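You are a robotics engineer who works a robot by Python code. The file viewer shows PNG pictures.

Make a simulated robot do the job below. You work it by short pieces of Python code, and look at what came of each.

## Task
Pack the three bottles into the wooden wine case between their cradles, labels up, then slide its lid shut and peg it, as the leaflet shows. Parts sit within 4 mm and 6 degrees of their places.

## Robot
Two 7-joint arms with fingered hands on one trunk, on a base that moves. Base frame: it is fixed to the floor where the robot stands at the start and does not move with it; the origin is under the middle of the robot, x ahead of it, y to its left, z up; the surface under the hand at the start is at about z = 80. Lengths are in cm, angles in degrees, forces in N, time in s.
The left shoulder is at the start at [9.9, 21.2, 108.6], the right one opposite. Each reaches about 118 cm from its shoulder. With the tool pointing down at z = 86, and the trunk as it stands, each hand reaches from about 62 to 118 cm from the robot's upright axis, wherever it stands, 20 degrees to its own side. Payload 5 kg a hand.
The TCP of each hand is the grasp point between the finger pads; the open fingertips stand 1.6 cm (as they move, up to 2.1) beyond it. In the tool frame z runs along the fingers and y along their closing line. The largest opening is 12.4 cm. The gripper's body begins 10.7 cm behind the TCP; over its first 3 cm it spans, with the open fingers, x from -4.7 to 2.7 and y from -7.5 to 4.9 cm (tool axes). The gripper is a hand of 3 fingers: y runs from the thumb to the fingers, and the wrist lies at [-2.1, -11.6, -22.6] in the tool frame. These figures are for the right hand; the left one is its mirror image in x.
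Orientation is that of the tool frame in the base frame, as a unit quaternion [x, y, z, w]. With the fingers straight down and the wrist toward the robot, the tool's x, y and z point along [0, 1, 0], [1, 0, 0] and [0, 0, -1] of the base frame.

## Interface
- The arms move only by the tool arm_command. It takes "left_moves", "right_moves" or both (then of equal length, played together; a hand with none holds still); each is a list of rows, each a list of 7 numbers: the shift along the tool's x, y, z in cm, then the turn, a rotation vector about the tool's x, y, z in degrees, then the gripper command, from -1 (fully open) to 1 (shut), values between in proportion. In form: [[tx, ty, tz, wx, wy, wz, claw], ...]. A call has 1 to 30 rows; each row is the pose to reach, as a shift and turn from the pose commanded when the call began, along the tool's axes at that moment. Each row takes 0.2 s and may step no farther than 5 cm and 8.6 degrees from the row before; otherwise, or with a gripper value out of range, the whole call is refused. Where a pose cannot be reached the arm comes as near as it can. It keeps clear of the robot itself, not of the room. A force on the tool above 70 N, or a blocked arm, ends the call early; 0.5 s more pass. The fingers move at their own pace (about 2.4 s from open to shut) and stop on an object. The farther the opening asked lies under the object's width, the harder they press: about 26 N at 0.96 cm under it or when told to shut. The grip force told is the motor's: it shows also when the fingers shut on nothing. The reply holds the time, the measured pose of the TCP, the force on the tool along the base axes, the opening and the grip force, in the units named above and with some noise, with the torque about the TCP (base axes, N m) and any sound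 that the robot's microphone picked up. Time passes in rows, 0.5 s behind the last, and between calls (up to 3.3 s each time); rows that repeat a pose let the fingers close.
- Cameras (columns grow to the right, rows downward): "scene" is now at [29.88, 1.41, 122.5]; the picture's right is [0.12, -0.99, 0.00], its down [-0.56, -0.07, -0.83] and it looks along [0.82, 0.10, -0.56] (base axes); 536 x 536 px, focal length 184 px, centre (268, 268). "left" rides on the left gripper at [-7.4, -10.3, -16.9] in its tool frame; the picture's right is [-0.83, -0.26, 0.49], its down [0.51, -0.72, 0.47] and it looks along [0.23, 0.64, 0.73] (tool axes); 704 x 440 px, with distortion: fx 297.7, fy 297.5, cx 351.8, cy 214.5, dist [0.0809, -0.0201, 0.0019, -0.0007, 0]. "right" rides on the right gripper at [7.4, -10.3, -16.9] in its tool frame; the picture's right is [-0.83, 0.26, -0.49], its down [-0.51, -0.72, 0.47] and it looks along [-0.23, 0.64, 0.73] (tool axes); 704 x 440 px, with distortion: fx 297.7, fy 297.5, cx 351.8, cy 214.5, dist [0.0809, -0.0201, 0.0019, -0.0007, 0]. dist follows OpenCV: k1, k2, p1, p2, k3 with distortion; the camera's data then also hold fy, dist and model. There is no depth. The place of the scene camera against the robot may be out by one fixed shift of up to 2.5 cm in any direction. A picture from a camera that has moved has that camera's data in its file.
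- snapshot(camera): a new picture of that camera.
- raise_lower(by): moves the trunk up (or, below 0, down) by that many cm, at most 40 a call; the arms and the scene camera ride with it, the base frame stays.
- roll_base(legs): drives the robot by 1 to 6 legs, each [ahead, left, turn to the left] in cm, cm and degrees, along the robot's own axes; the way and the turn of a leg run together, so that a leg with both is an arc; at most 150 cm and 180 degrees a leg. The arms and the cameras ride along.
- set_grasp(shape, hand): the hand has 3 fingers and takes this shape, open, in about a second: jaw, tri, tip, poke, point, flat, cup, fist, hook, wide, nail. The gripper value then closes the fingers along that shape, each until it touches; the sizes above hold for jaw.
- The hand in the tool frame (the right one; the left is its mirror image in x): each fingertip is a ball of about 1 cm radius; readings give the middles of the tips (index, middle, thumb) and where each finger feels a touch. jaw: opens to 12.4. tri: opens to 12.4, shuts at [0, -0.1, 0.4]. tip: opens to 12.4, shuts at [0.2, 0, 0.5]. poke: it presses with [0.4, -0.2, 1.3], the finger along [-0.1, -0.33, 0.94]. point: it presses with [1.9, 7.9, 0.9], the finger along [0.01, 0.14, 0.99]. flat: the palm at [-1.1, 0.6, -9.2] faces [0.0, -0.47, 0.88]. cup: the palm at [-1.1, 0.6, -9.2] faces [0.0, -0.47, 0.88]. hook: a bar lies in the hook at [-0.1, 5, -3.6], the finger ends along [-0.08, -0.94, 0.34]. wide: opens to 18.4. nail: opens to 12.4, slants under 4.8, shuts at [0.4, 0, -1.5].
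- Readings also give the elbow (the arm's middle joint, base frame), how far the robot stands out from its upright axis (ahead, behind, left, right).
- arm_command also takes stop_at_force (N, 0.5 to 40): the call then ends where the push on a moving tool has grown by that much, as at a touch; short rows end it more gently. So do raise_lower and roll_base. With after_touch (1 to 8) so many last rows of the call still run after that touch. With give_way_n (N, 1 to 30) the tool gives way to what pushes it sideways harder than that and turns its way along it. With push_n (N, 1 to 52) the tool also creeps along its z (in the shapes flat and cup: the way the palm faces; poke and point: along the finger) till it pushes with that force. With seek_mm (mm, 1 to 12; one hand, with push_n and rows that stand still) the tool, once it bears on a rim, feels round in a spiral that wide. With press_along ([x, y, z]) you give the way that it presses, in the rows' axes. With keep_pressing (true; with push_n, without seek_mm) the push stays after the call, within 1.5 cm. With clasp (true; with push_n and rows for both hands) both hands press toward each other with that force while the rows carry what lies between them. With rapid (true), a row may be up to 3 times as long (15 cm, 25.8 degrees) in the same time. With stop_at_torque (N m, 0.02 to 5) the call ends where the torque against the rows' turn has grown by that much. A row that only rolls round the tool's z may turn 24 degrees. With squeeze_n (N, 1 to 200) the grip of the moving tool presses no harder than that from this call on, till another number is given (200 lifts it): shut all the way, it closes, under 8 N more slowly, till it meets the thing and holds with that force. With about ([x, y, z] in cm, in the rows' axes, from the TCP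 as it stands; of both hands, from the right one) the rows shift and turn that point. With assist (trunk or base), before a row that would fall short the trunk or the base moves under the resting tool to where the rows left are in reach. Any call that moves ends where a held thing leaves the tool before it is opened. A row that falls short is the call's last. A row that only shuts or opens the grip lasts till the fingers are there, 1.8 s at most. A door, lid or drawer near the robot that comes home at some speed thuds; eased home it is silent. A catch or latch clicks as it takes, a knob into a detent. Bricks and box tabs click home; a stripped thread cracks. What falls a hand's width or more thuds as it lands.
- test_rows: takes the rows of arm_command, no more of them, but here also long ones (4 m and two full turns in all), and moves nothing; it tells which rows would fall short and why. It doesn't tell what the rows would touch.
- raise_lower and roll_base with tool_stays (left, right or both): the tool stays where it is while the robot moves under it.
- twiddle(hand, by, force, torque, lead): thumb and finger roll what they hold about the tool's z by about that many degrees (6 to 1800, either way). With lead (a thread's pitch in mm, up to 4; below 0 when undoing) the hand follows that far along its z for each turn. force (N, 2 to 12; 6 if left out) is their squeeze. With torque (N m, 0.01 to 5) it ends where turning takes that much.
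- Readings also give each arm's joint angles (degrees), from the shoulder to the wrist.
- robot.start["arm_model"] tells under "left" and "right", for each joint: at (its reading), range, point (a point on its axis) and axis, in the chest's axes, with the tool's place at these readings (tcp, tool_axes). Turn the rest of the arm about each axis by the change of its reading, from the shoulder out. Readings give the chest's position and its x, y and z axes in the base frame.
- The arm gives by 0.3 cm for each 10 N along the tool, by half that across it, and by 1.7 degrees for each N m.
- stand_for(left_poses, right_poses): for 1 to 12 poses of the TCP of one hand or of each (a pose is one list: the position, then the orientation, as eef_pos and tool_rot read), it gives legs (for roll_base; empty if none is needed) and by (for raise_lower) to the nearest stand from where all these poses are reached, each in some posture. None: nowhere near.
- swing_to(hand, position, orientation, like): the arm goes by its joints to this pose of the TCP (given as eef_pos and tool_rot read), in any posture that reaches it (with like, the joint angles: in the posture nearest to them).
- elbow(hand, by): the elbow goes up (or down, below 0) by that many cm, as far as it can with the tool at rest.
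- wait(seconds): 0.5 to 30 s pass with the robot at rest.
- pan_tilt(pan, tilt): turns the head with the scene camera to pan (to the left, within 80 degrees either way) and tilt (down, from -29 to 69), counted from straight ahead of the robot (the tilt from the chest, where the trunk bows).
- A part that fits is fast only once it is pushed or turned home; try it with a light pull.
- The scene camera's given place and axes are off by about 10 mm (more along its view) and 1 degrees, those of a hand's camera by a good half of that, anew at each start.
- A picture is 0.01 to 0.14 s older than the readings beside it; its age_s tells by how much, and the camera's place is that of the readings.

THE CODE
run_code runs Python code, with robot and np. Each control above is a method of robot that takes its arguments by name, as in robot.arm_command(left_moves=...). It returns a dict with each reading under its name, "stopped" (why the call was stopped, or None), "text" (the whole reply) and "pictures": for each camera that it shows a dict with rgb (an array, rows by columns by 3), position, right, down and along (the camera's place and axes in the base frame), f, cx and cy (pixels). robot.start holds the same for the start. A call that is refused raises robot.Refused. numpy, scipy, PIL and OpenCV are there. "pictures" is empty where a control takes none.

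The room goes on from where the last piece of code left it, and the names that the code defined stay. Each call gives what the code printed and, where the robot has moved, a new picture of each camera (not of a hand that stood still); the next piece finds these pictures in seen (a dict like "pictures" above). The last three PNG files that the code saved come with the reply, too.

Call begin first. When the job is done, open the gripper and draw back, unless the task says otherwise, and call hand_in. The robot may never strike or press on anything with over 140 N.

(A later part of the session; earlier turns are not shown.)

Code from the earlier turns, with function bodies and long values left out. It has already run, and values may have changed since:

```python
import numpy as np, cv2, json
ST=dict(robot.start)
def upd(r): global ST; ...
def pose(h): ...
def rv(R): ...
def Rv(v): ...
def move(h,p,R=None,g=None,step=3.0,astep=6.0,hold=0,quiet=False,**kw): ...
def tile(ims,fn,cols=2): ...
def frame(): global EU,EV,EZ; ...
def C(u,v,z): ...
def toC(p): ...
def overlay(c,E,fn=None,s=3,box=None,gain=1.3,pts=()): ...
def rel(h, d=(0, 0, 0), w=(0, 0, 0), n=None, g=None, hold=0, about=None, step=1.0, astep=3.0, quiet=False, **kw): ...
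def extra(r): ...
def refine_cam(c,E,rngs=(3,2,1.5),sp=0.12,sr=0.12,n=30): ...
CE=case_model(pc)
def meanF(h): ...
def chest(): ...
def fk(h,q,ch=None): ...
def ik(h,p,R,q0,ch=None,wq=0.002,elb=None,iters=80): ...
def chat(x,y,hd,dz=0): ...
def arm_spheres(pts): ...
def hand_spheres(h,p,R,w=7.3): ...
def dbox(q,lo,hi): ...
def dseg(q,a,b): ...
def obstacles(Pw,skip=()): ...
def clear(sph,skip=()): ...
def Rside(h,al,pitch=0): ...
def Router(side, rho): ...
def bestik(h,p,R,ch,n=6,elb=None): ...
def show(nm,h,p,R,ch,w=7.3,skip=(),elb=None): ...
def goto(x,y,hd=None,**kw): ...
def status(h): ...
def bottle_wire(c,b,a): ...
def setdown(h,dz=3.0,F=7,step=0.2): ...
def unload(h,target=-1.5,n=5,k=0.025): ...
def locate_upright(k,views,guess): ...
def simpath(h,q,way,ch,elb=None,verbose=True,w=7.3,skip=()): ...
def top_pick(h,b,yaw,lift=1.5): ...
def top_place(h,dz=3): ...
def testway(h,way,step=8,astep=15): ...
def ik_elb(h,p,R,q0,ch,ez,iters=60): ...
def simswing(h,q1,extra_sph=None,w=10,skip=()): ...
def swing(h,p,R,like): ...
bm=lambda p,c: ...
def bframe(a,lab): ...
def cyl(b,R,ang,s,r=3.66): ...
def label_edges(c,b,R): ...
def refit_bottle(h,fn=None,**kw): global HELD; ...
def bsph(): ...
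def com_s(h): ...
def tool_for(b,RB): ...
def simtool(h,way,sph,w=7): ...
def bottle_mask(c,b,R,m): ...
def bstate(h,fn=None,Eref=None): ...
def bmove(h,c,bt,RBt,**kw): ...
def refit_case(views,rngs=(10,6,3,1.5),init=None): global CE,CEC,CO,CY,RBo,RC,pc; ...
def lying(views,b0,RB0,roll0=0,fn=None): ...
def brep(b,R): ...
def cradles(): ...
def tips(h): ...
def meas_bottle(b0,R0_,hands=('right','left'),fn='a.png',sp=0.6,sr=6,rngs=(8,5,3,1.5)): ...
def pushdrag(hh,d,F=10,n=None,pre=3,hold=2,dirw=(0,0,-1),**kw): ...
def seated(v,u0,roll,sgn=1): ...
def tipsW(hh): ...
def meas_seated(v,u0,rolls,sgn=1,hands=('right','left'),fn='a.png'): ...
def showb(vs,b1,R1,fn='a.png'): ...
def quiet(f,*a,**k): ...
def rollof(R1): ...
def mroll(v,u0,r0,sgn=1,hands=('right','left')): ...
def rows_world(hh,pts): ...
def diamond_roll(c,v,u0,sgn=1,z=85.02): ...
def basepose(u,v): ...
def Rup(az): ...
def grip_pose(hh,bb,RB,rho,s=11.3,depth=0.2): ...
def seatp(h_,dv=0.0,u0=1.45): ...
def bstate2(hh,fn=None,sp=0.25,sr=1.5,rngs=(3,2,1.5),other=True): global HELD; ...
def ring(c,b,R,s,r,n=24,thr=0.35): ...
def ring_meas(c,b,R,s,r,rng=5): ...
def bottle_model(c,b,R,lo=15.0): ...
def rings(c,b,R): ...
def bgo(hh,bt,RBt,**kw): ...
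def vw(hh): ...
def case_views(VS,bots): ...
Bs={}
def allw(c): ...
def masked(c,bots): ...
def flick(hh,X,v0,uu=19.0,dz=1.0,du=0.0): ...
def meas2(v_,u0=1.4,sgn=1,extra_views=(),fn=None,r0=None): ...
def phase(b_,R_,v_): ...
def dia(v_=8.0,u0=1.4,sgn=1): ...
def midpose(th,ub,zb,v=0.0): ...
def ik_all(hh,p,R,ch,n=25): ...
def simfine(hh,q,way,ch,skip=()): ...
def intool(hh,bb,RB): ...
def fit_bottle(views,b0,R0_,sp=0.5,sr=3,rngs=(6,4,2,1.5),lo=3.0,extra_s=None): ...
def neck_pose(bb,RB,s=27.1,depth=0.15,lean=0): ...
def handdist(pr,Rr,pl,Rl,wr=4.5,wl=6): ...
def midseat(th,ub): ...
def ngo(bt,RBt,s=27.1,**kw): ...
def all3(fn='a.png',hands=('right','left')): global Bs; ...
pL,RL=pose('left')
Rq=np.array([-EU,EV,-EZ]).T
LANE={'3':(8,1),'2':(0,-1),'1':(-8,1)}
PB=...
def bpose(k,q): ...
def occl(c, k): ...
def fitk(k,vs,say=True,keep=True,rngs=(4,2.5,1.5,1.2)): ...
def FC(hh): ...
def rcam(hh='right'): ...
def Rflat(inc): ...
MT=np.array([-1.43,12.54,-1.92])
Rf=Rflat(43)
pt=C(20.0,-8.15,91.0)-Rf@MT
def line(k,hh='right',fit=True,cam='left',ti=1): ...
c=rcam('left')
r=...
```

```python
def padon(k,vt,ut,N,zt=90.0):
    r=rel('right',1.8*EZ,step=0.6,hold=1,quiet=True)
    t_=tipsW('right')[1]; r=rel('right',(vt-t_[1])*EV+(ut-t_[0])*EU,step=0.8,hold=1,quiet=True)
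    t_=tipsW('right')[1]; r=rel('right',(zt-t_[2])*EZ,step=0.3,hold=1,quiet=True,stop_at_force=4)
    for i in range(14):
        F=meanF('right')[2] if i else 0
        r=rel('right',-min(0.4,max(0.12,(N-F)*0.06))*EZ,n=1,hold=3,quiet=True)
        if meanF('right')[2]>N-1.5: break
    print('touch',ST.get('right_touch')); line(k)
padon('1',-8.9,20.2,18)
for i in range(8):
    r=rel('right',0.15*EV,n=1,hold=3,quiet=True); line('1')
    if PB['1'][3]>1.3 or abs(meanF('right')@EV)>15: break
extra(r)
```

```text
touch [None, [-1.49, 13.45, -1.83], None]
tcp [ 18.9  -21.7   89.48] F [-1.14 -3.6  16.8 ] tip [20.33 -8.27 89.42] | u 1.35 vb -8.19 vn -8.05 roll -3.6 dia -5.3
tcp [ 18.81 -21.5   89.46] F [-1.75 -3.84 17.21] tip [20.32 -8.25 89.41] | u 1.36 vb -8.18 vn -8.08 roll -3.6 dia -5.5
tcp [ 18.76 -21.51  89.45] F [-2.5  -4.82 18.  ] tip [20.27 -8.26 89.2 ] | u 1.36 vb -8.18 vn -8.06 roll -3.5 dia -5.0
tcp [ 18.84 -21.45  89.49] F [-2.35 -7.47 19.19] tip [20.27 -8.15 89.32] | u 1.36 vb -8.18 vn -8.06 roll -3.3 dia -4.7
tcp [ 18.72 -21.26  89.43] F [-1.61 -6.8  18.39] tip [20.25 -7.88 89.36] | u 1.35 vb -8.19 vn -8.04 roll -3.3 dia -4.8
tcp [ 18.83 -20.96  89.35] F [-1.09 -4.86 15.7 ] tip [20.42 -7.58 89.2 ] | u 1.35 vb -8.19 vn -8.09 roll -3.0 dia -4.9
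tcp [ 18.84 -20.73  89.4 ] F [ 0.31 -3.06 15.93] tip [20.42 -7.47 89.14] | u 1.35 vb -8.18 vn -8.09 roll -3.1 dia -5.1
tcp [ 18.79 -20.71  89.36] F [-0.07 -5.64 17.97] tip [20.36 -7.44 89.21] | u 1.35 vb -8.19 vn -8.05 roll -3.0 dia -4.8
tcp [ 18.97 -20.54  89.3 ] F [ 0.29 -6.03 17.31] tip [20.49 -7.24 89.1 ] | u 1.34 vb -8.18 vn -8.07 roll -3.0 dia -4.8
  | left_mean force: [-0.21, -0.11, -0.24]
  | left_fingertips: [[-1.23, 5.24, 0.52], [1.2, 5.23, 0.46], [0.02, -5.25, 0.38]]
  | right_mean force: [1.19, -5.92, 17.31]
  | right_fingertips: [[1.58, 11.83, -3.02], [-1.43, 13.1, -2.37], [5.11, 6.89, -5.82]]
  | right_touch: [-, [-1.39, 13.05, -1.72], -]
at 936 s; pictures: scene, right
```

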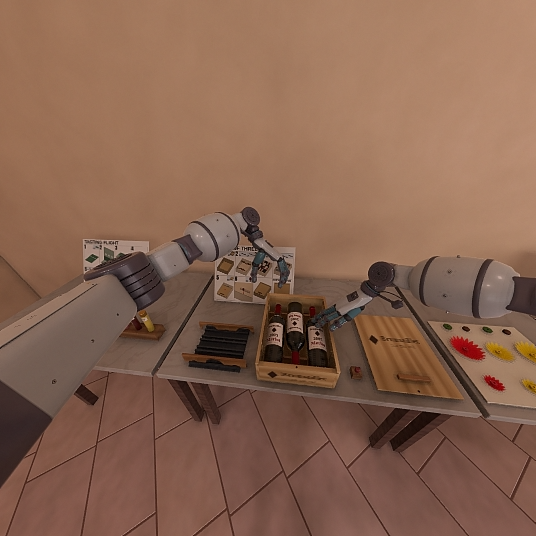

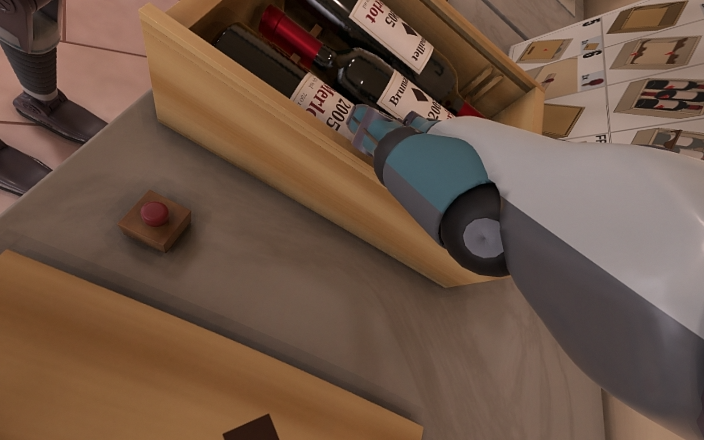

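```python
r=rel('right',1.8*EZ,step=0.6,hold=1,quiet=True)
p,Rt=pose('right'); r=rel('right',0.5*EZ,rv(Rflat(50)@Rt.T),about=p+Rt@np.array(ST['right_fingertips'][1]),hold=1,quiet=True)
padon('1',-9.35,20.2,28,zt=89.9)
for i in range(8):
    r=rel('right',0.15*EV,n=1,hold=3,quiet=True); line('1')
    if PB['1'][3]>1.3 or abs(meanF('right')@EV)>21: break
extra(r)
```

```text
touch [None, [-0.97, 14.27, -2.45], None]
tcp [ 19.03 -22.33  90.18] F [-3.13 -7.37 27.36] tip [20.31 -8.93 88.97] | u 1.44 vb -8.11 vn -7.98 roll 3.5 dia 3.2
tcp [ 19.06 -21.99  90.36] F [-3.26 -6.62 28.78] tip [20.42 -8.7  89.15] | u 1.46 vb -8.10 vn -7.96 roll 4.9 dia 5.1
  | left_mean force: [0.06, 0.15, -0.16]
  | left_fingertips: [[-1.23, 5.24, 0.52], [1.2, 5.23, 0.46], [0.02, -5.25, 0.38]]
  | right_mean force: [-2.23, -7.03, 28.78]
  | right_fingertips: [[1.63, 11.77, -3.14], [-1.57, 13.12, -2.33], [5.11, 6.89, -5.82]]
  | right_touch: [-, [-1.01, 14.2, -2.24], -]
at 958 s; pictures: scene, right
```

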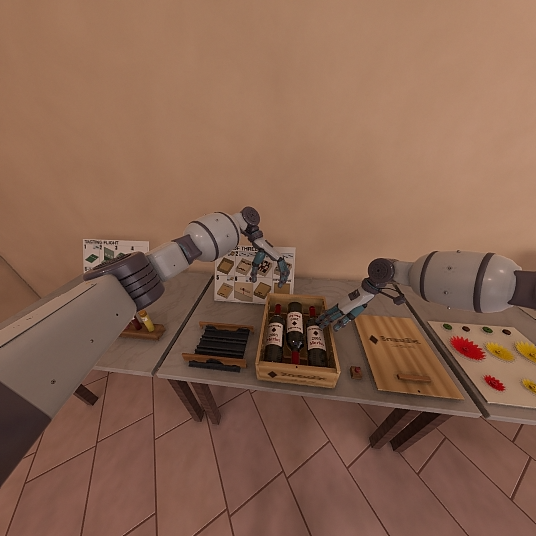

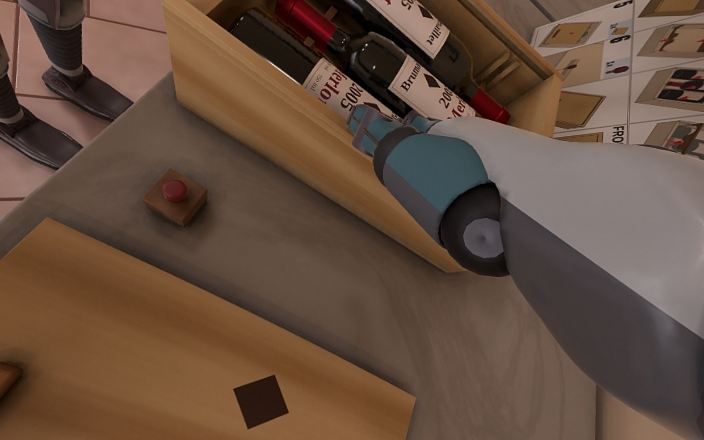

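```python
for i in range(6):
    r=rel('right',0.4*EZ,n=2,hold=2,quiet=True); line('1')
r=rel('right',3*EZ,step=1,hold=1,quiet=True); line('1')
c=rcam('left'); 
for k in '321': fitk(k,[c])
overlay(c,allw(c),'a.png',2);
```

```text
tcp [ 19.04 -22.12  90.57] F [-1.28 -4.32 24.91] tip [20.53 -9.23 88.97] | u 1.47 vb -8.07 vn -7.95 roll 5.4 dia 6.0
tcp [ 19.06 -22.32  90.64] F [ 0.39 -6.97 21.84] tip [20.55 -9.3  88.89] | u 1.46 vb -8.09 vn -7.90 roll 5.5 dia 6.2
tcp [ 18.92 -22.5   90.77] F [ 0.56 -7.45 17.71] tip [20.51 -9.41 88.92] | u 1.46 vb -8.08 vn -7.87 roll 5.5 dia 6.5
tcp [ 19.11 -22.34  91.02] F [ 1.17 -6.65 14.51] tip [20.65 -9.36 88.88] | u 1.46 vb -8.06 vn -7.86 roll 5.4 dia 6.8
tcp [ 19.01 -22.32  91.32] F [ 1.74 -5.81  9.97] tip [20.57 -9.22 88.93] | u 1.46 vb -8.08 vn -7.89 roll 5.6 dia 6.8
tcp [ 19.01 -22.18  91.31] F [ 1.48 -4.19  5.95] tip [20.59 -9.11 88.76] | u 1.46 vb -8.07 vn -7.89 roll 5.4 dia 6.4
tcp [ 18.81 -22.13  94.19] F [ 1.48 -4.19  5.95] tip [20.15 -9.12 91.4 ] | u 1.47 vb -8.08 vn -7.91 roll 5.3 dia 6.4
3 u 1.40 v_body 8.25 v_neck 7.93 roll 9.0 z 84.93 | psi 5.0
2 u 31.43 v_body 0.13 v_neck -0.01 roll 8.2 z 85.00 | psi 6.2
1 u 1.47 v_body -8.07 v_neck -7.93 roll 5.3 z 84.95 | psi 6.4
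at 967 s; pictures: scene, right, a.png
```

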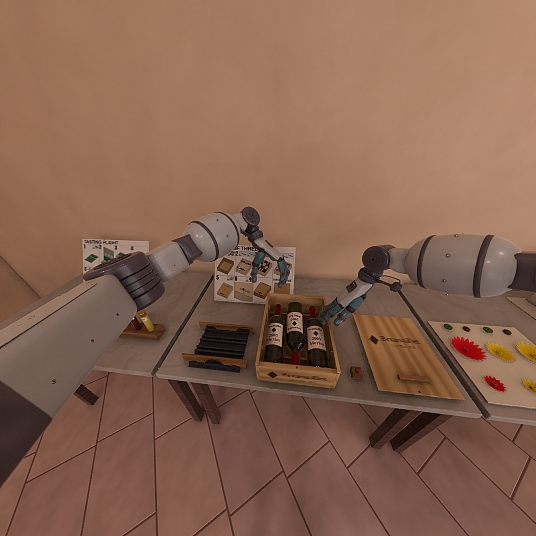

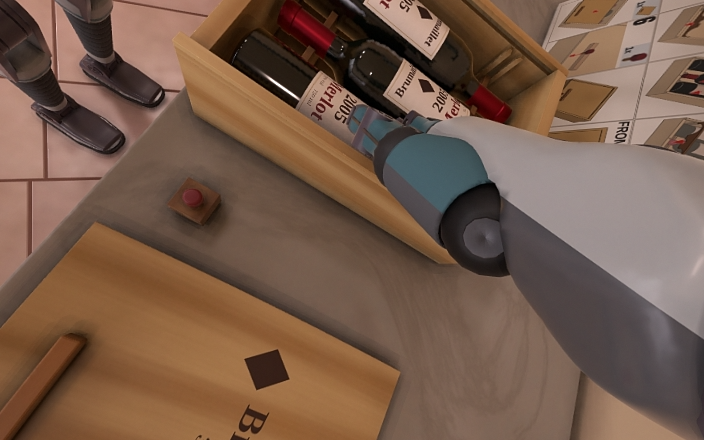

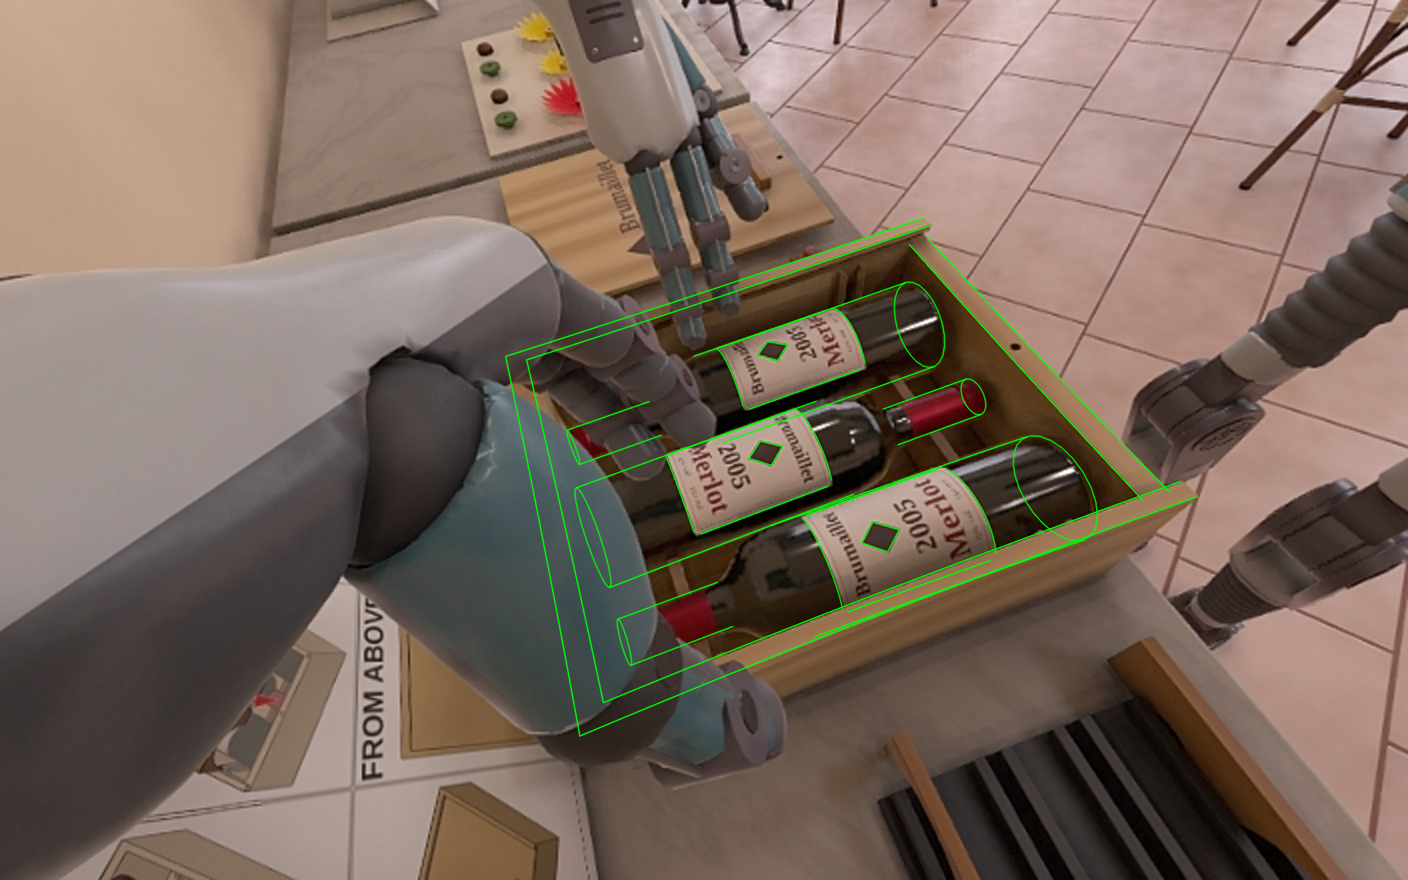

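```python
r=rel('right',4*EZ,step=2,quiet=True)
r=move('right',C(20.3,-14,101),Rq,hold=2)
v0=[masked(vw(hh),Bs.values()) for hh in('right','left')]
for c in v0: refine_cam(c,CE,rngs=(2.5,1.5),sp=0.3,sr=0.02)
vs=all3()
for vv in ([vs[0]],[vs[1]],vs):
    for k in '321': fitk(k,vv,keep=len(vv)==2)
    print()
tile([overlay(v_,allw(v_),None,2) for v_ in vs],'a.png',1)
```

```text
right t 969.1 p [ 75.98  -0.53 101.09] F [-0.8, -0.5, 0.1] T [-0.03, 0.01, 0.0] open 11.89 gf 0.1 stop: None
   err [ 0.03 -0.08  0.09] [-0.01  0.11 -0.03]
cam refine [-0.11 -0.03  0.03 -0.    0.   -0.  ] 92 med 0.15
cam refine [-0.15 -0.13 -0.02 -0.    0.   -0.  ] 106 med 0.15
3 u 1.48 v_body 8.35 v_neck 8.02 roll 7.7 z 84.98 | psi 2.3
2 u 31.48 v_body 0.19 v_neck 0.04 roll 6.9 z 85.00 | psi 4.0
1 u 1.52 v_body -7.94 v_neck -7.97 roll 5.5 z 84.96 | psi 4.6

3 u 1.38 v_body 8.26 v_neck 7.95 roll 8.8 z 84.91 | psi 4.7
2 u 31.42 v_body 0.14 v_neck -0.01 roll 8.2 z 84.99 | psi 6.1
1 u 1.47 v_body -8.07 v_neck -7.90 roll 5.3 z 84.94 | psi 6.3

3 u 1.43 v_body 8.30 v_neck 7.96 roll 8.7 z 84.97 | psi 3.9
2 u 31.45 v_body 0.18 v_neck 0.03 roll 7.5 z 85.00 | psi 4.6
1 u 1.51 v_body -8.03 v_neck -7.94 roll 5.9 z 84.97 | psi 6.4
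at 969 s; pictures: scene, right, a.png
```

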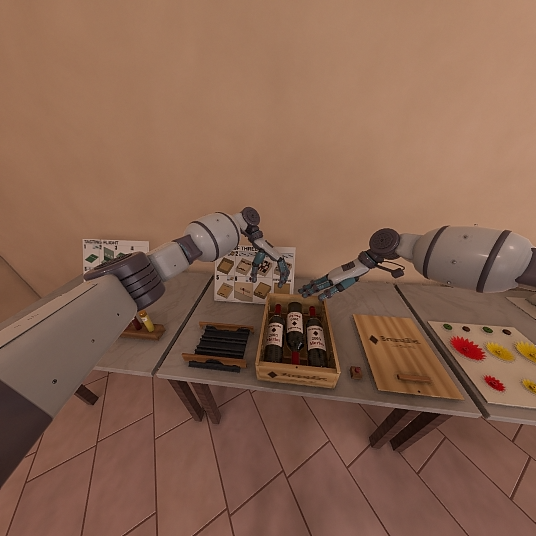

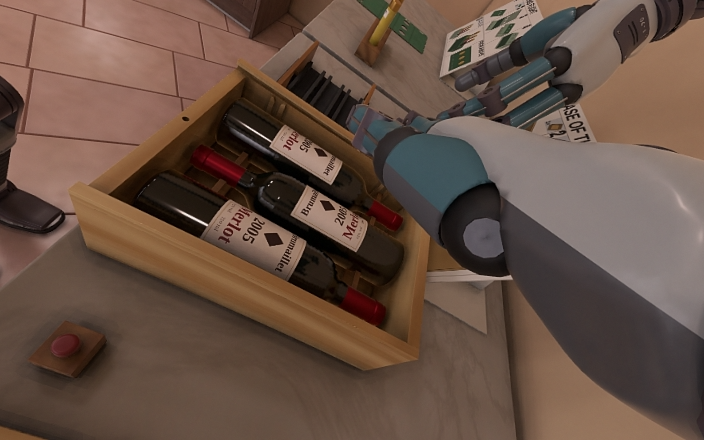

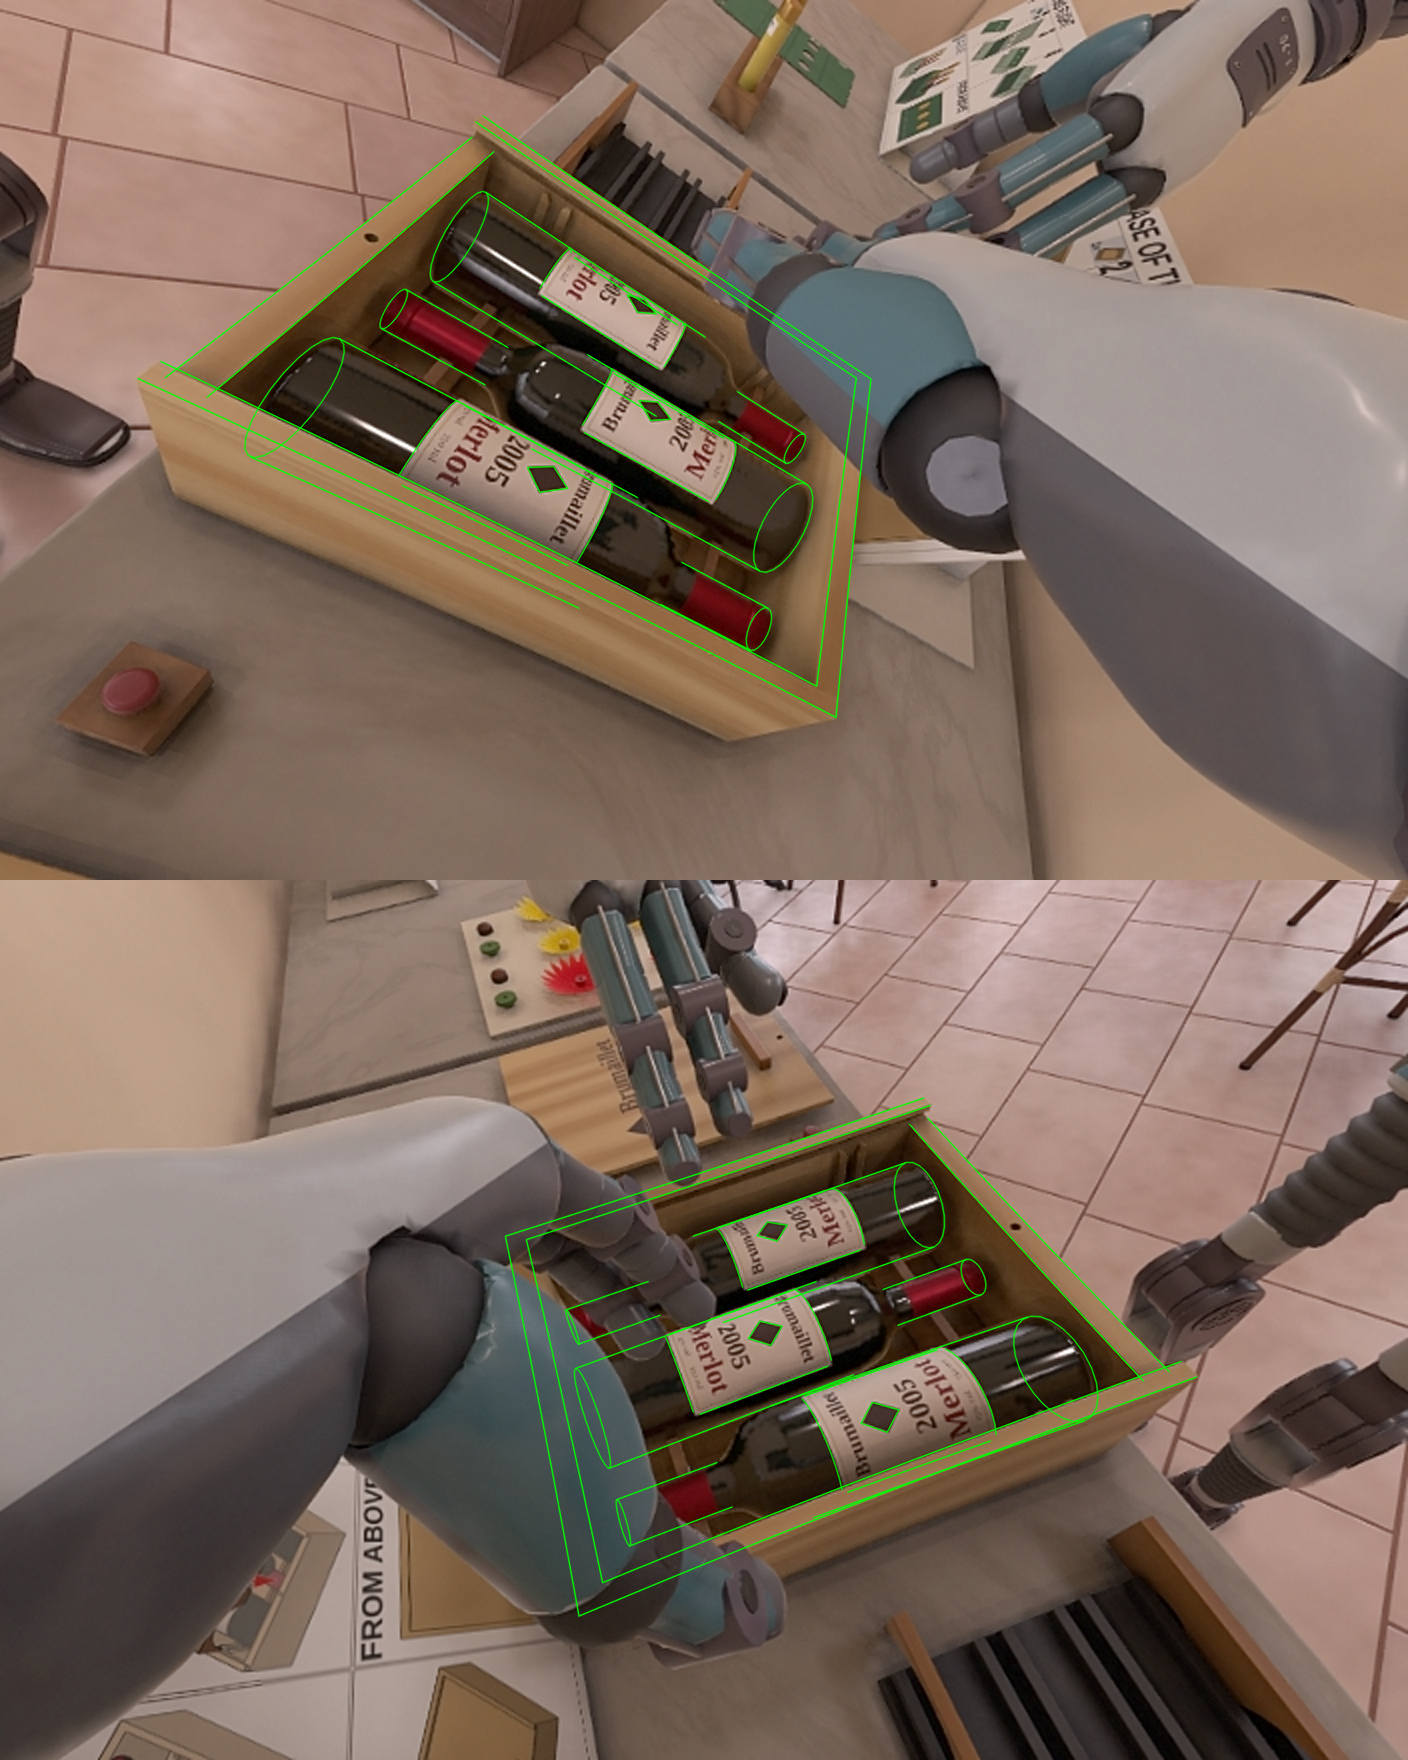

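```python
LANE={'3':(8.12,1),'2':(0,-1),'1':(-8.12,1)}
MT=np.array([-1.57,13.2,-2.53])
def padto(vt,ut,inc=43,z=90.6):
    Rf=Rflat(inc); pt=C(ut,vt,z)-Rf@MT; p0=pose('right')[0]
    r=move('right',pt+3.5*EZ,Rf,quiet=True,step=2,stop_at_force=6); assert not r['stopped'],r['stopped']
    r=move('right',pt,Rf,step=1.0,stop_at_force=5,hold=2,quiet=True); assert not r['stopped'],r['stopped']
    t_=tipsW('right')[1]; r=rel('right',(vt-t_[1])*EV+(ut-t_[0])*EU,hold=1,quiet=True)
    r=rel('right',-1.8*EZ,step=0.2,stop_at_force=3.5,quiet=True); r=rel('right',n=1,hold=3,quiet=True)
def pull(k,target,N=28,sg=-1,n=20,dx=0.1):
    for i in range(n):
        F=meanF('right'); dz=float(np.clip((N-F[2])*0.05,-0.1,0.3))
        r=rel('right',-dz*EZ+sg*dx*EV,n=2,hold=2,quiet=True); line(k)
        if sg*(PB[k][3]-target)>0 or abs(meanF('right')@EV)>19 or abs(tipsW('right')[1][1]-LANE[k][0])>1.7: break
    print('touch',ST.get('right_touch'))
Rf=Rflat(43); pt=C(20.0,8.9,94)-Rf@MT; print(handdist(pt,Rf,*pose('left')))
move('right',C(20,-16,98),Rf)
padto(8.9,20.0); line('3'); pull('3',-2.0,n=12)
```

```text
(np.float64(4.2), 13, 6)
right t 970.2 p [76.02 -2.32 97.98] F [0.2, 0.4, 0.1] T [0.01, -0.01, 0.0] open 11.89 gf 0.0 stop: None
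   err [ 0.06  0.15 -0.02] [-0.09 -0.05 -0.19]
tcp [18.5  -4.33 90.17] F [0.35 2.17 2.46] tip [19.9   9.07 89.19] | u 1.40 vb 8.20 vn 7.93 roll 7.0 dia 7.0
tcp [18.58 -4.27 89.93] F [0.03 2.69 4.3 ] tip [20.05  9.06 89.23] | u 1.38 vb 8.17 vn 7.91 roll 6.8 dia 6.6
tcp [18.63 -4.34 89.78] F [0.07 2.59 6.44] tip [19.99  9.06 89.16] | u 1.39 vb 8.14 vn 7.92 roll 6.7 dia 6.5
tcp [18.62 -4.37 89.64] F [-0.33  3.08  8.92] tip [20.02  9.06 89.26] | u 1.41 vb 8.16 vn 7.84 roll 6.5 dia 5.8
tcp [18.65 -4.51 89.47] F [-0.65  3.3  11.42] tip [20.07  8.92 89.17] | u 1.43 vb 8.15 vn 7.88 roll 6.9 dia 6.5
tcp [18.72 -4.52 89.27] F [-0.49  3.36 13.64] tip [20.21  9.05 89.21] | u 1.38 vb 8.14 vn 7.86 roll 7.1 dia 6.7
tcp [18.58 -4.52 89.17] F [-0.85  4.79 15.94] tip [19.93  8.96 89.29] | u 1.39 vb 8.15 vn 7.85 roll 6.8 dia 6.3
tcp [18.73 -4.48 89.05] F [-0.29  5.72 18.38] tip [20.12  8.96 89.17] | u 1.40 vb 7.81 vn 8.11 roll 7.2 dia 5.2
tcp [18.68 -4.58 88.94] F [-1.19  5.72 20.56] tip [20.07  8.87 89.22] | u 1.46 vb 7.76 vn 8.16 roll 7.2 dia 5.0
tcp [18.83 -4.67 88.84] F [-1.57  8.53 22.32] tip [20.13  8.74 89.32] | u 1.45 vb 7.80 vn 8.10 roll 6.9 dia 4.6
tcp [18.69 -4.68 88.62] F [-1.64  9.9  24.31] tip [20.08  8.78 89.1 ] | u 1.46 vb 7.83 vn 8.06 roll 6.8 dia 4.5
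tcp [18.7  -4.69 88.52] F [-1.7  10.74 25.77] tip [20.01  8.85 89.08] | u 1.41 vb 7.87 vn 8.05 roll 6.4 dia 4.4
tcp [18.83 -4.77 88.47] F [-1.48 12.97 26.63] tip [20.14  8.72 89.13] | u 1.39 vb 8.05 vn 7.82 roll 5.6 dia 4.2
touch [None, [-1.52, 13.1, -1.98], None]
at 994 s; pictures: scene, right
```

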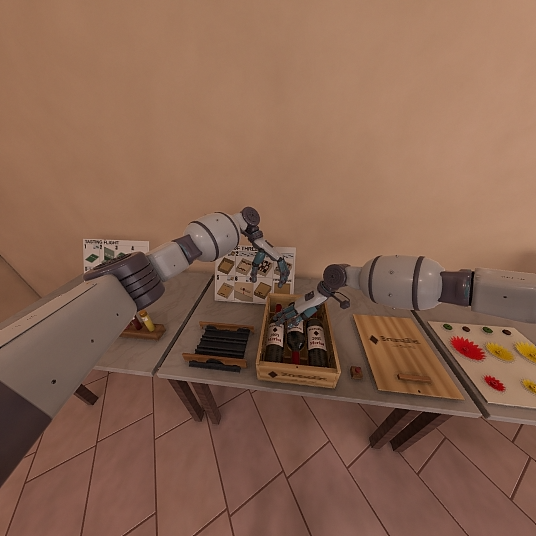

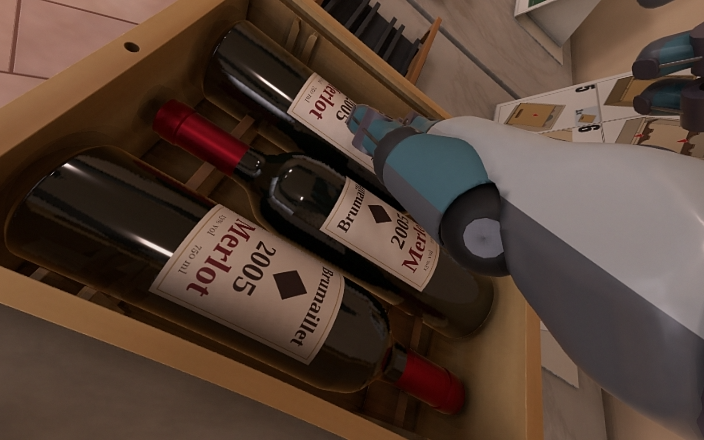

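```python
pull('3',-1.5,n=7)
c=rcam('left'); overlay(c,allw(c),'a.png',3,box=(250,100,620,370));
```

```text
tcp [18.82 -4.72 88.44] F [-0.89 13.27 26.92] tip [20.18  8.85 89.19] | u 1.41 vb 8.10 vn 7.76 roll 5.3 dia 3.7
tcp [18.77 -4.89 88.46] F [-1.02 14.19 26.76] tip [20.1   8.68 89.24] | u 1.39 vb 8.06 vn 7.69 roll 4.8 dia 2.5
tcp [18.79 -4.93 88.45] F [-1.13 14.3  27.12] tip [20.09  8.64 89.23] | u 1.40 vb 8.06 vn 7.70 roll 4.5 dia 2.2
tcp [18.84 -5.05 88.38] F [-0.79 14.52 27.89] tip [20.06  8.52 89.19] | u 1.43 vb 8.03 vn 7.78 roll 3.7 dia 1.3
tcp [18.74 -5.1  88.4 ] F [-1.42 15.03 26.99] tip [19.97  8.47 89.19] | u 1.43 vb 7.87 vn 8.01 roll 2.6 dia 0.2
tcp [18.77 -5.14 88.36] F [-0.74 14.8  26.63] tip [20.12  8.56 89.16] | u 1.45 vb 7.95 vn 7.97 roll 2.4 dia 0.3
tcp [18.63 -5.26 88.37] F [-1.1  15.77 26.66] tip [19.94  8.36 89.29] | u 1.46 vb 7.86 vn 8.05 roll 1.9 dia -0.5
touch [None, [-1.51, 13.33, -2.19], None]
at 1000 s; pictures: scene, right, a.png
```

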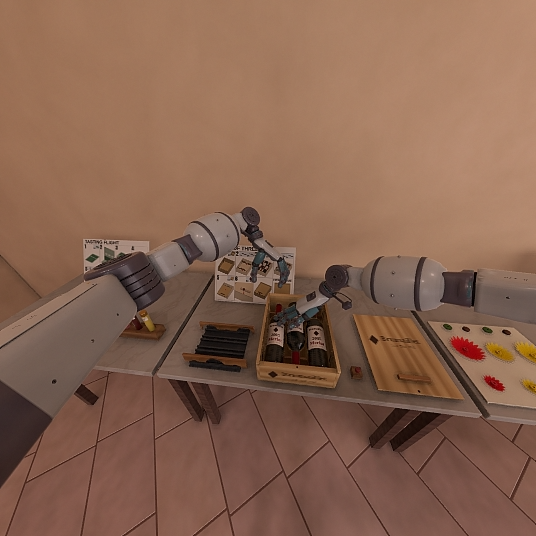

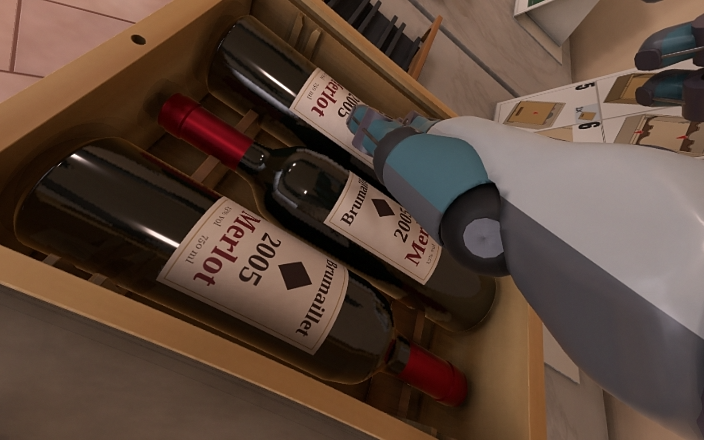

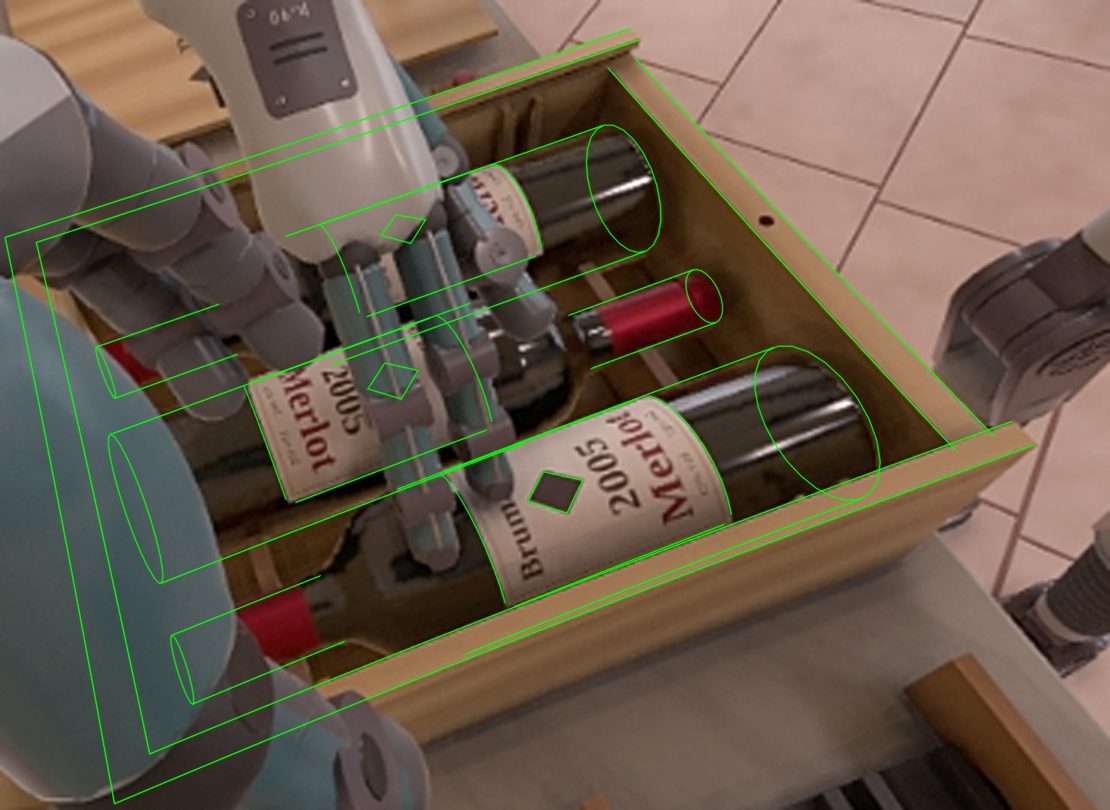

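```python
pull('3',-1.5,n=7)
def padoff(k,sg=-1):
    for i in range(14):
        F=meanF('right'); fv=F@EV
        if F[2]<2.5: break
        # keep the tangential force near zero while unloading
        beta=(tipsW('right')[1][1]-LANE[k][0])/4.2; e=fv-beta*F[2]
        r=rel('right',0.25*EZ+float(np.clip(0.04*e,-0.3,0.3))*EV,n=2,hold=2,quiet=True); line(k,fit=(i%3==2))
    r=rel('right',4*EZ,step=1,hold=2,quiet=True); line(k)
padoff('3')
```

```text
tcp [18.64 -5.83 88.31] F [-1.1  10.22 28.71] tip [20.06  7.75 89.08] | u 1.47 vb 8.04 vn 7.78 roll 3.8 dia -13.8
tcp [18.76 -5.92 88.4 ] F [-1.5   7.06 29.62] tip [20.1   7.5  89.35] | u 1.45 vb 7.68 vn 7.97 roll 7.9 dia -15.1
tcp [18.8  -6.17 88.59] F [-1.66  4.43 30.32] tip [20.22  7.04 89.19] | u 1.47 vb 7.85 vn 7.84 roll 5.4 dia -22.5
tcp [18.81 -6.11 88.53] F [-1.94  5.15 29.27] tip [20.23  7.11 89.07] | u 1.49 vb 7.75 vn 7.86 roll 7.1 dia -24.6
tcp [18.68 -6.44 88.51] F [-0.81  4.31 27.35] tip [20.01  6.88 89.07] | u 1.49 vb 7.74 vn 7.85 roll 1.5 dia -26.0
tcp [18.72 -6.47 88.51] F [-1.45  4.41 27.91] tip [20.04  6.85 89.07] | u 1.50 vb 7.99 vn 7.73 roll 5.1 dia -27.1
tcp [18.69 -6.5  88.52] F [-1.42  6.19 27.21] tip [20.02  6.82 89.08] | u 1.49 vb 7.81 vn 7.79 roll -7.4 dia -27.3
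touch [None, [-1.54, 13.35, -1.77], None]
tcp [18.74 -6.29 88.64] F [-1.79  3.54 27.44] tip [20.12  6.98 89.05]
tcp [18.61 -5.97 88.97] F [-0.95  2.88 26.71] tip [20.03  6.94 89.19]
tcp [18.8  -5.99 89.  ] F [-1.6   0.02 24.81] tip [20.24  7.11 89.22] | u 1.50 vb 8.03 vn 7.76 roll -18.5 dia -21.6
tcp [18.82 -5.83 89.07] F [-1.83 -4.59 23.86] tip [20.25  7.34 89.14]
tcp [18.71 -5.91 89.02] F [-1.78 -5.58 20.9 ] tip [20.14  7.39 89.05]
tcp [18.65 -5.77 89.24] F [-1.41 -4.89 17.27] tip [20.07  7.56 89.27] | u 1.54 vb 8.18 vn 7.69 roll -17.5 dia -19.4
tcp [18.7  -5.97 89.31] F [-1.56 -3.68 15.84] tip [20.13  7.36 89.2 ]
tcp [18.84 -5.94 89.49] F [-0.58 -1.67 12.85] tip [20.24  7.39 89.25]
tcp [18.64 -5.88 89.69] F [-0.26 -1.65 11.52] tip [20.13  7.36 89.29] | u 1.52 vb 8.00 vn 7.79 roll -17.6 dia -20.8
tcp [18.56 -6.03 89.68] F [-0.2  -1.36  8.98] tip [20.04  7.21 89.09]
tcp [18.67 -5.97 89.81] F [-0.03 -0.95  7.46] tip [20.16  7.32 89.14]
tcp [18.71 -5.84 90.21] F [ 0.39 -0.41  6.18] tip [20.09  7.47 89.33] | u 1.53 vb 8.00 vn 7.83 roll -18.0 dia -20.7
tcp [18.73 -5.82 90.13] F [0.81 1.16 3.49] tip [20.14  7.47 89.12]
tcp [18.71 -5.75 90.25] F [ 0.29 -0.18  2.6 ] tip [20.09  7.55 89.18]
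tcp [18.63 -5.81 94.26] F [-0.19  0.04  0.22] tip [20.06  7.52 93.28] | u 1.52 vb 8.11 vn 7.61 roll -17.7 dia -20.4
at 1024 s; pictures: scene, right
```

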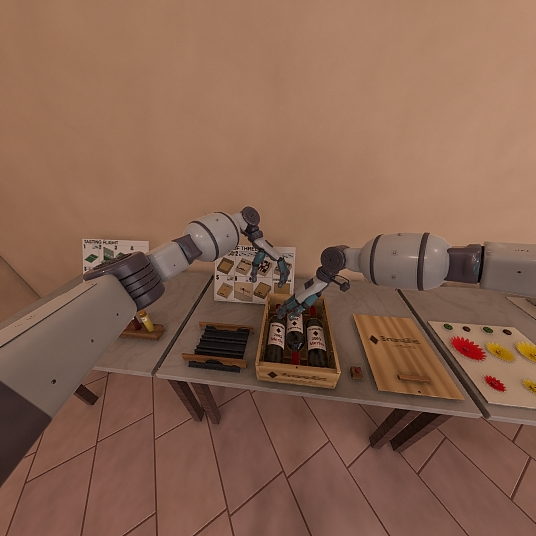

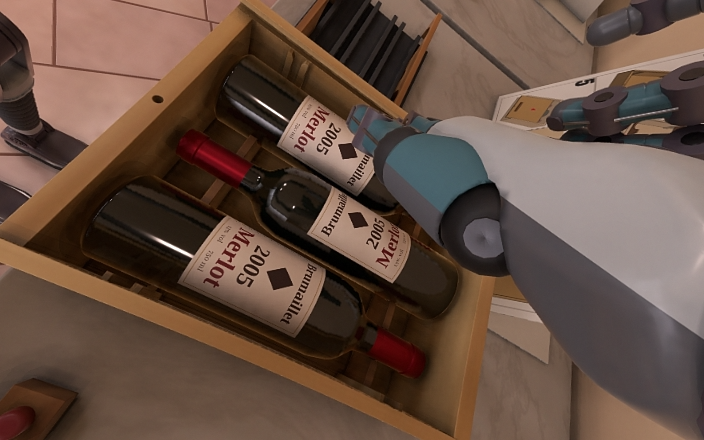

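```python
def dia2(k,cam='left'):
    c=rcam(cam); return diamond_roll(c,LANE[k][0],PB[k][0],LANE[k][1],z=85.0)
def st(k,cam='left'):
    d_=dia2(k,cam); t_=tipsW('right')[1]; F=FC('right'); be=(t_[1]-LANE[k][0])/4.2
    print('F',F,'tip',np.round(t_,2),'T %.1f dia %.1f'%(-F[1]+be*F[2],d_)); return d_
def stroke(k,target,sg,N=28,n=30,dx=0.1,cam='left'):
    for i in range(n):
        F=meanF('right'); dz=float(np.clip((N-F[2])*0.05,-0.1,0.3))
        r=rel('right',-dz*EZ+sg*dx*EV,n=2,hold=2,quiet=True); d_=st(k,cam)
        if sg*(d_-target)>0 or abs(meanF('right')@EV)>20 or sg*(tipsW('right')[1][1]-LANE[k][0])>1.3: break
    return d_
def padoff(k,cam='left'):
    for i in range(16):
        F=meanF('right'); fv=F@EV
        if F[2]<2.5: break
        beta=(tipsW('right')[1][1]-LANE[k][0])/4.2; e=fv-beta*F[2]
        r=rel('right',(0.12 if abs(e)>5 else 0.3)*EZ+float(np.clip(0.03*e,-0.2,0.2))*EV,n=2,hold=2,quiet=True)
        if i%3==2: st(k,cam)
    r=rel('right',4*EZ,step=1,hold=2,quiet=True); return st(k,cam)
padto(6.9,20.0,inc=46); st('3'); d_=stroke('3',5.0,+1)
```

```text
F [-0.15 -0.64  1.59] tip [19.83  6.92 89.28] T 0.2 dia -21.1
F [-0.   -0.83  4.44] tip [20.    6.91 89.26] T -0.4 dia -20.9
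F [ 0.46 -3.79  7.2 ] tip [20.03  7.13 89.07] T 2.1 dia -19.9
F [ 0.02 -4.31 11.03] tip [19.95  7.2  89.14] T 1.9 dia -19.2
F [-0.69 -8.28 13.84] tip [19.96  7.22 89.23] T 5.3 dia -17.7
F [-1.   -8.56 15.95] tip [20.    7.26 89.11] T 5.3 dia -17.4
F [-1.51 -9.75 18.8 ] tip [19.99  7.48 89.2 ] T 6.9 dia -17.1
F [ -2.24 -12.19  21.96] tip [20.07  7.51 89.19] T 9.0 dia -16.7
F [ -2.51 -13.06  24.82] tip [20.06  7.4  89.09] T 8.8 dia -16.3
F [ -2.68 -13.03  25.5 ] tip [20.04  7.7  89.08] T 10.5 dia -16.0
F [ -3.19 -15.07  28.01] tip [20.06  7.75 89.04] T 12.6 dia -15.7
F [ -2.59 -15.26  27.08] tip [20.16  7.69 89.15] T 12.5 dia -15.7
F [ -2.41 -15.2   27.53] tip [20.09  7.9  89.19] T 13.7 dia -14.8
F [ -2.78 -14.82  27.63] tip [20.07  7.93 89.21] T 13.6 dia -14.5
F [ -2.88 -14.4   28.5 ] tip [20.04  8.06 89.17] T 14.0 dia -14.7
F [-1.8  -8.1  23.77] tip [20.16  8.73 89.08] T 11.6 dia -5.9
F [-0.78 -6.55 27.33] tip [20.06  8.89 89.  ] T 11.5 dia -5.7
F [-0.86 -5.05 27.04] tip [20.1   8.88 89.  ] T 10.0 dia -5.7
F [-1.36 -6.45 28.49] tip [20.05  8.82 89.07] T 11.2 dia -5.3
F [-1.11 -5.71 29.18] tip [20.13  8.85 89.03] T 10.8 dia -5.3
F [-1.32 -6.81 29.7 ] tip [20.21  8.92 89.03] T 12.5 dia -5.0
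F [-0.95 -7.55 28.68] tip [20.03  9.02 89.02] T 13.7 dia -5.0
F [-0.87 -8.52 28.83] tip [20.26  8.89 89.03] T 13.8 dia -4.8
F [-0.43 -8.87 27.8 ] tip [20.21  9.21 89.11] T 16.1 dia -4.6
F [-1.3  -8.84 26.75] tip [20.1   9.3  89.03] T 16.4 dia -4.5
F [ 0.18 -1.57 22.27] tip [20.19  9.82 88.84] T 10.6 dia 8.7
at 1059 s; pictures: scene, right
```

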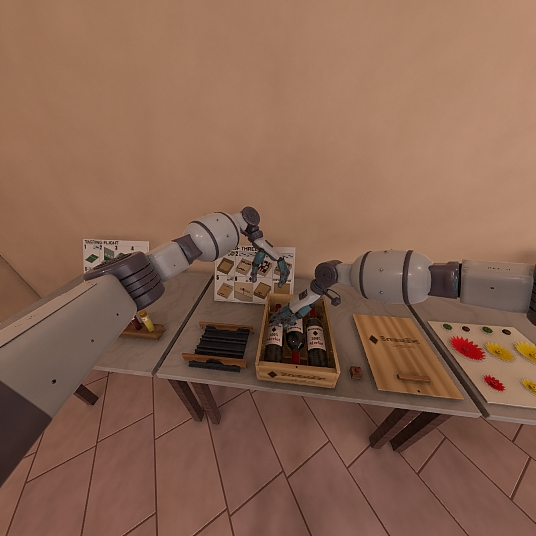

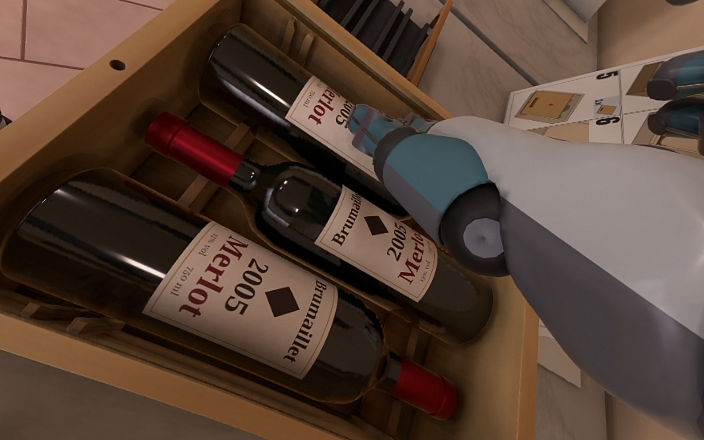

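```python
d_=padoff('3')
def Tnow(k):
    F=FC('right'); be=(tipsW('right')[1][1]-LANE[k][0])/4.2; return -F[1]+be*F[2]
def preload(k,sg,T=9,N=28,n=22,cam='left'):
    for i in range(n):
        F=meanF('right'); dz=float(np.clip((N-F[2])*0.06,-0.1,0.4)); Tt=sg*min(T,0.35*(F[2]+dz*10)); e=Tt-Tnow(k)
        if F[2]>N-1.5 and abs(e)<1.0: break
        r=rel('right',-dz*EZ+float(np.clip(0.05*e,-0.2,0.2))*EV,n=2,hold=2,quiet=True)
        if abs(tipsW('right')[1][1]-LANE[k][0])>1.6: print('off top'); break
    return st(k,cam)
def pulse(k,sg,A,w=1,cam='left'):
    pts=[sg*A*EV]*w+[0*EV]*4
    upd(robot.arm_command(right_moves=rows_world('right',pts))); print('A %.2f'%A,end=' '); return st(k,cam)
padto(8.8,20.0,inc=46); st('3'); d0=preload('3',-1)
for A in (0.3,0.45,0.6,0.75,0.9):
    d_=pulse('3',-1,A)
    if d_<d0-1.5: break
```

```text
F [ 1.45  8.77 16.69] tip [20.12  9.68 88.83] T -2.6 dia 4.5
F [ 1.9   6.51 10.17] tip [19.88  9.66 88.77] T -2.8 dia 2.7
F [1.57 3.69 3.36] tip [19.88  9.66 89.  ] T -2.5 dia 1.9
F [ 0.09 -0.41  0.35] tip [19.87  9.67 89.55] T 0.5 dia 6.8
F [-0.16 -0.17  0.4 ] tip [19.88  9.63 93.44] T 0.3 dia 7.7
F [-0.3   0.43  1.63] tip [19.98  8.84 89.27] T -0.2 dia 5.1
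F [-1.36 10.97 27.58] tip [20.01  8.29 89.27] T -9.9 dia 1.2
A 0.30 F [-1.65  8.43 28.88] tip [20.13  8.09 89.38] T -8.7 dia -0.5
at 1095 s; pictures: scene, right
```

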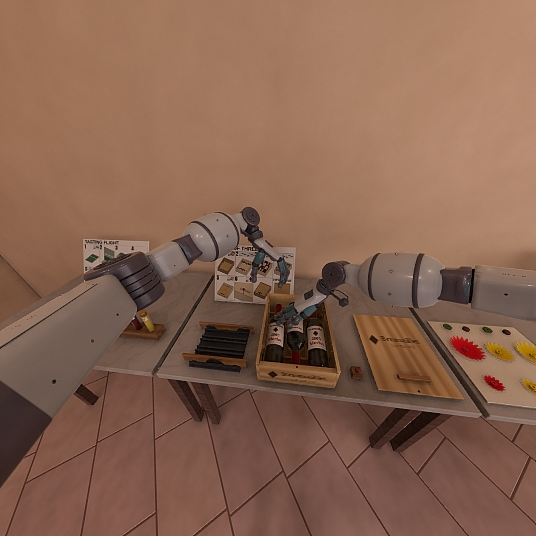

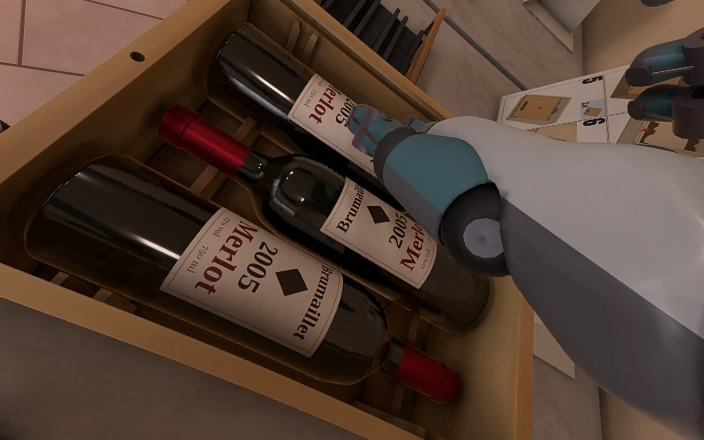

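```python
A=0.3; dprev=d_
for i in range(8):
    if abs(Tnow('3'))<8: rel('right',-0.08*EV,n=1,hold=2,quiet=True)
    d_=pulse('3',-1,A)
    if d_<-2.5: break
    if d_>dprev-0.5: A+=0.08
    dprev=d_
```

```text
A 0.30 F [-1.67  8.41 29.11] tip [20.1   8.06 89.4 ] T -8.8 dia -1.2
A 0.30 F [-1.34  8.4  29.03] tip [19.98  8.25 89.33] T -7.5 dia -2.0
A 0.30 F [-1.91  7.75 28.87] tip [20.    8.2  89.34] T -7.2 dia -3.4
at 1099 s; pictures: scene
```

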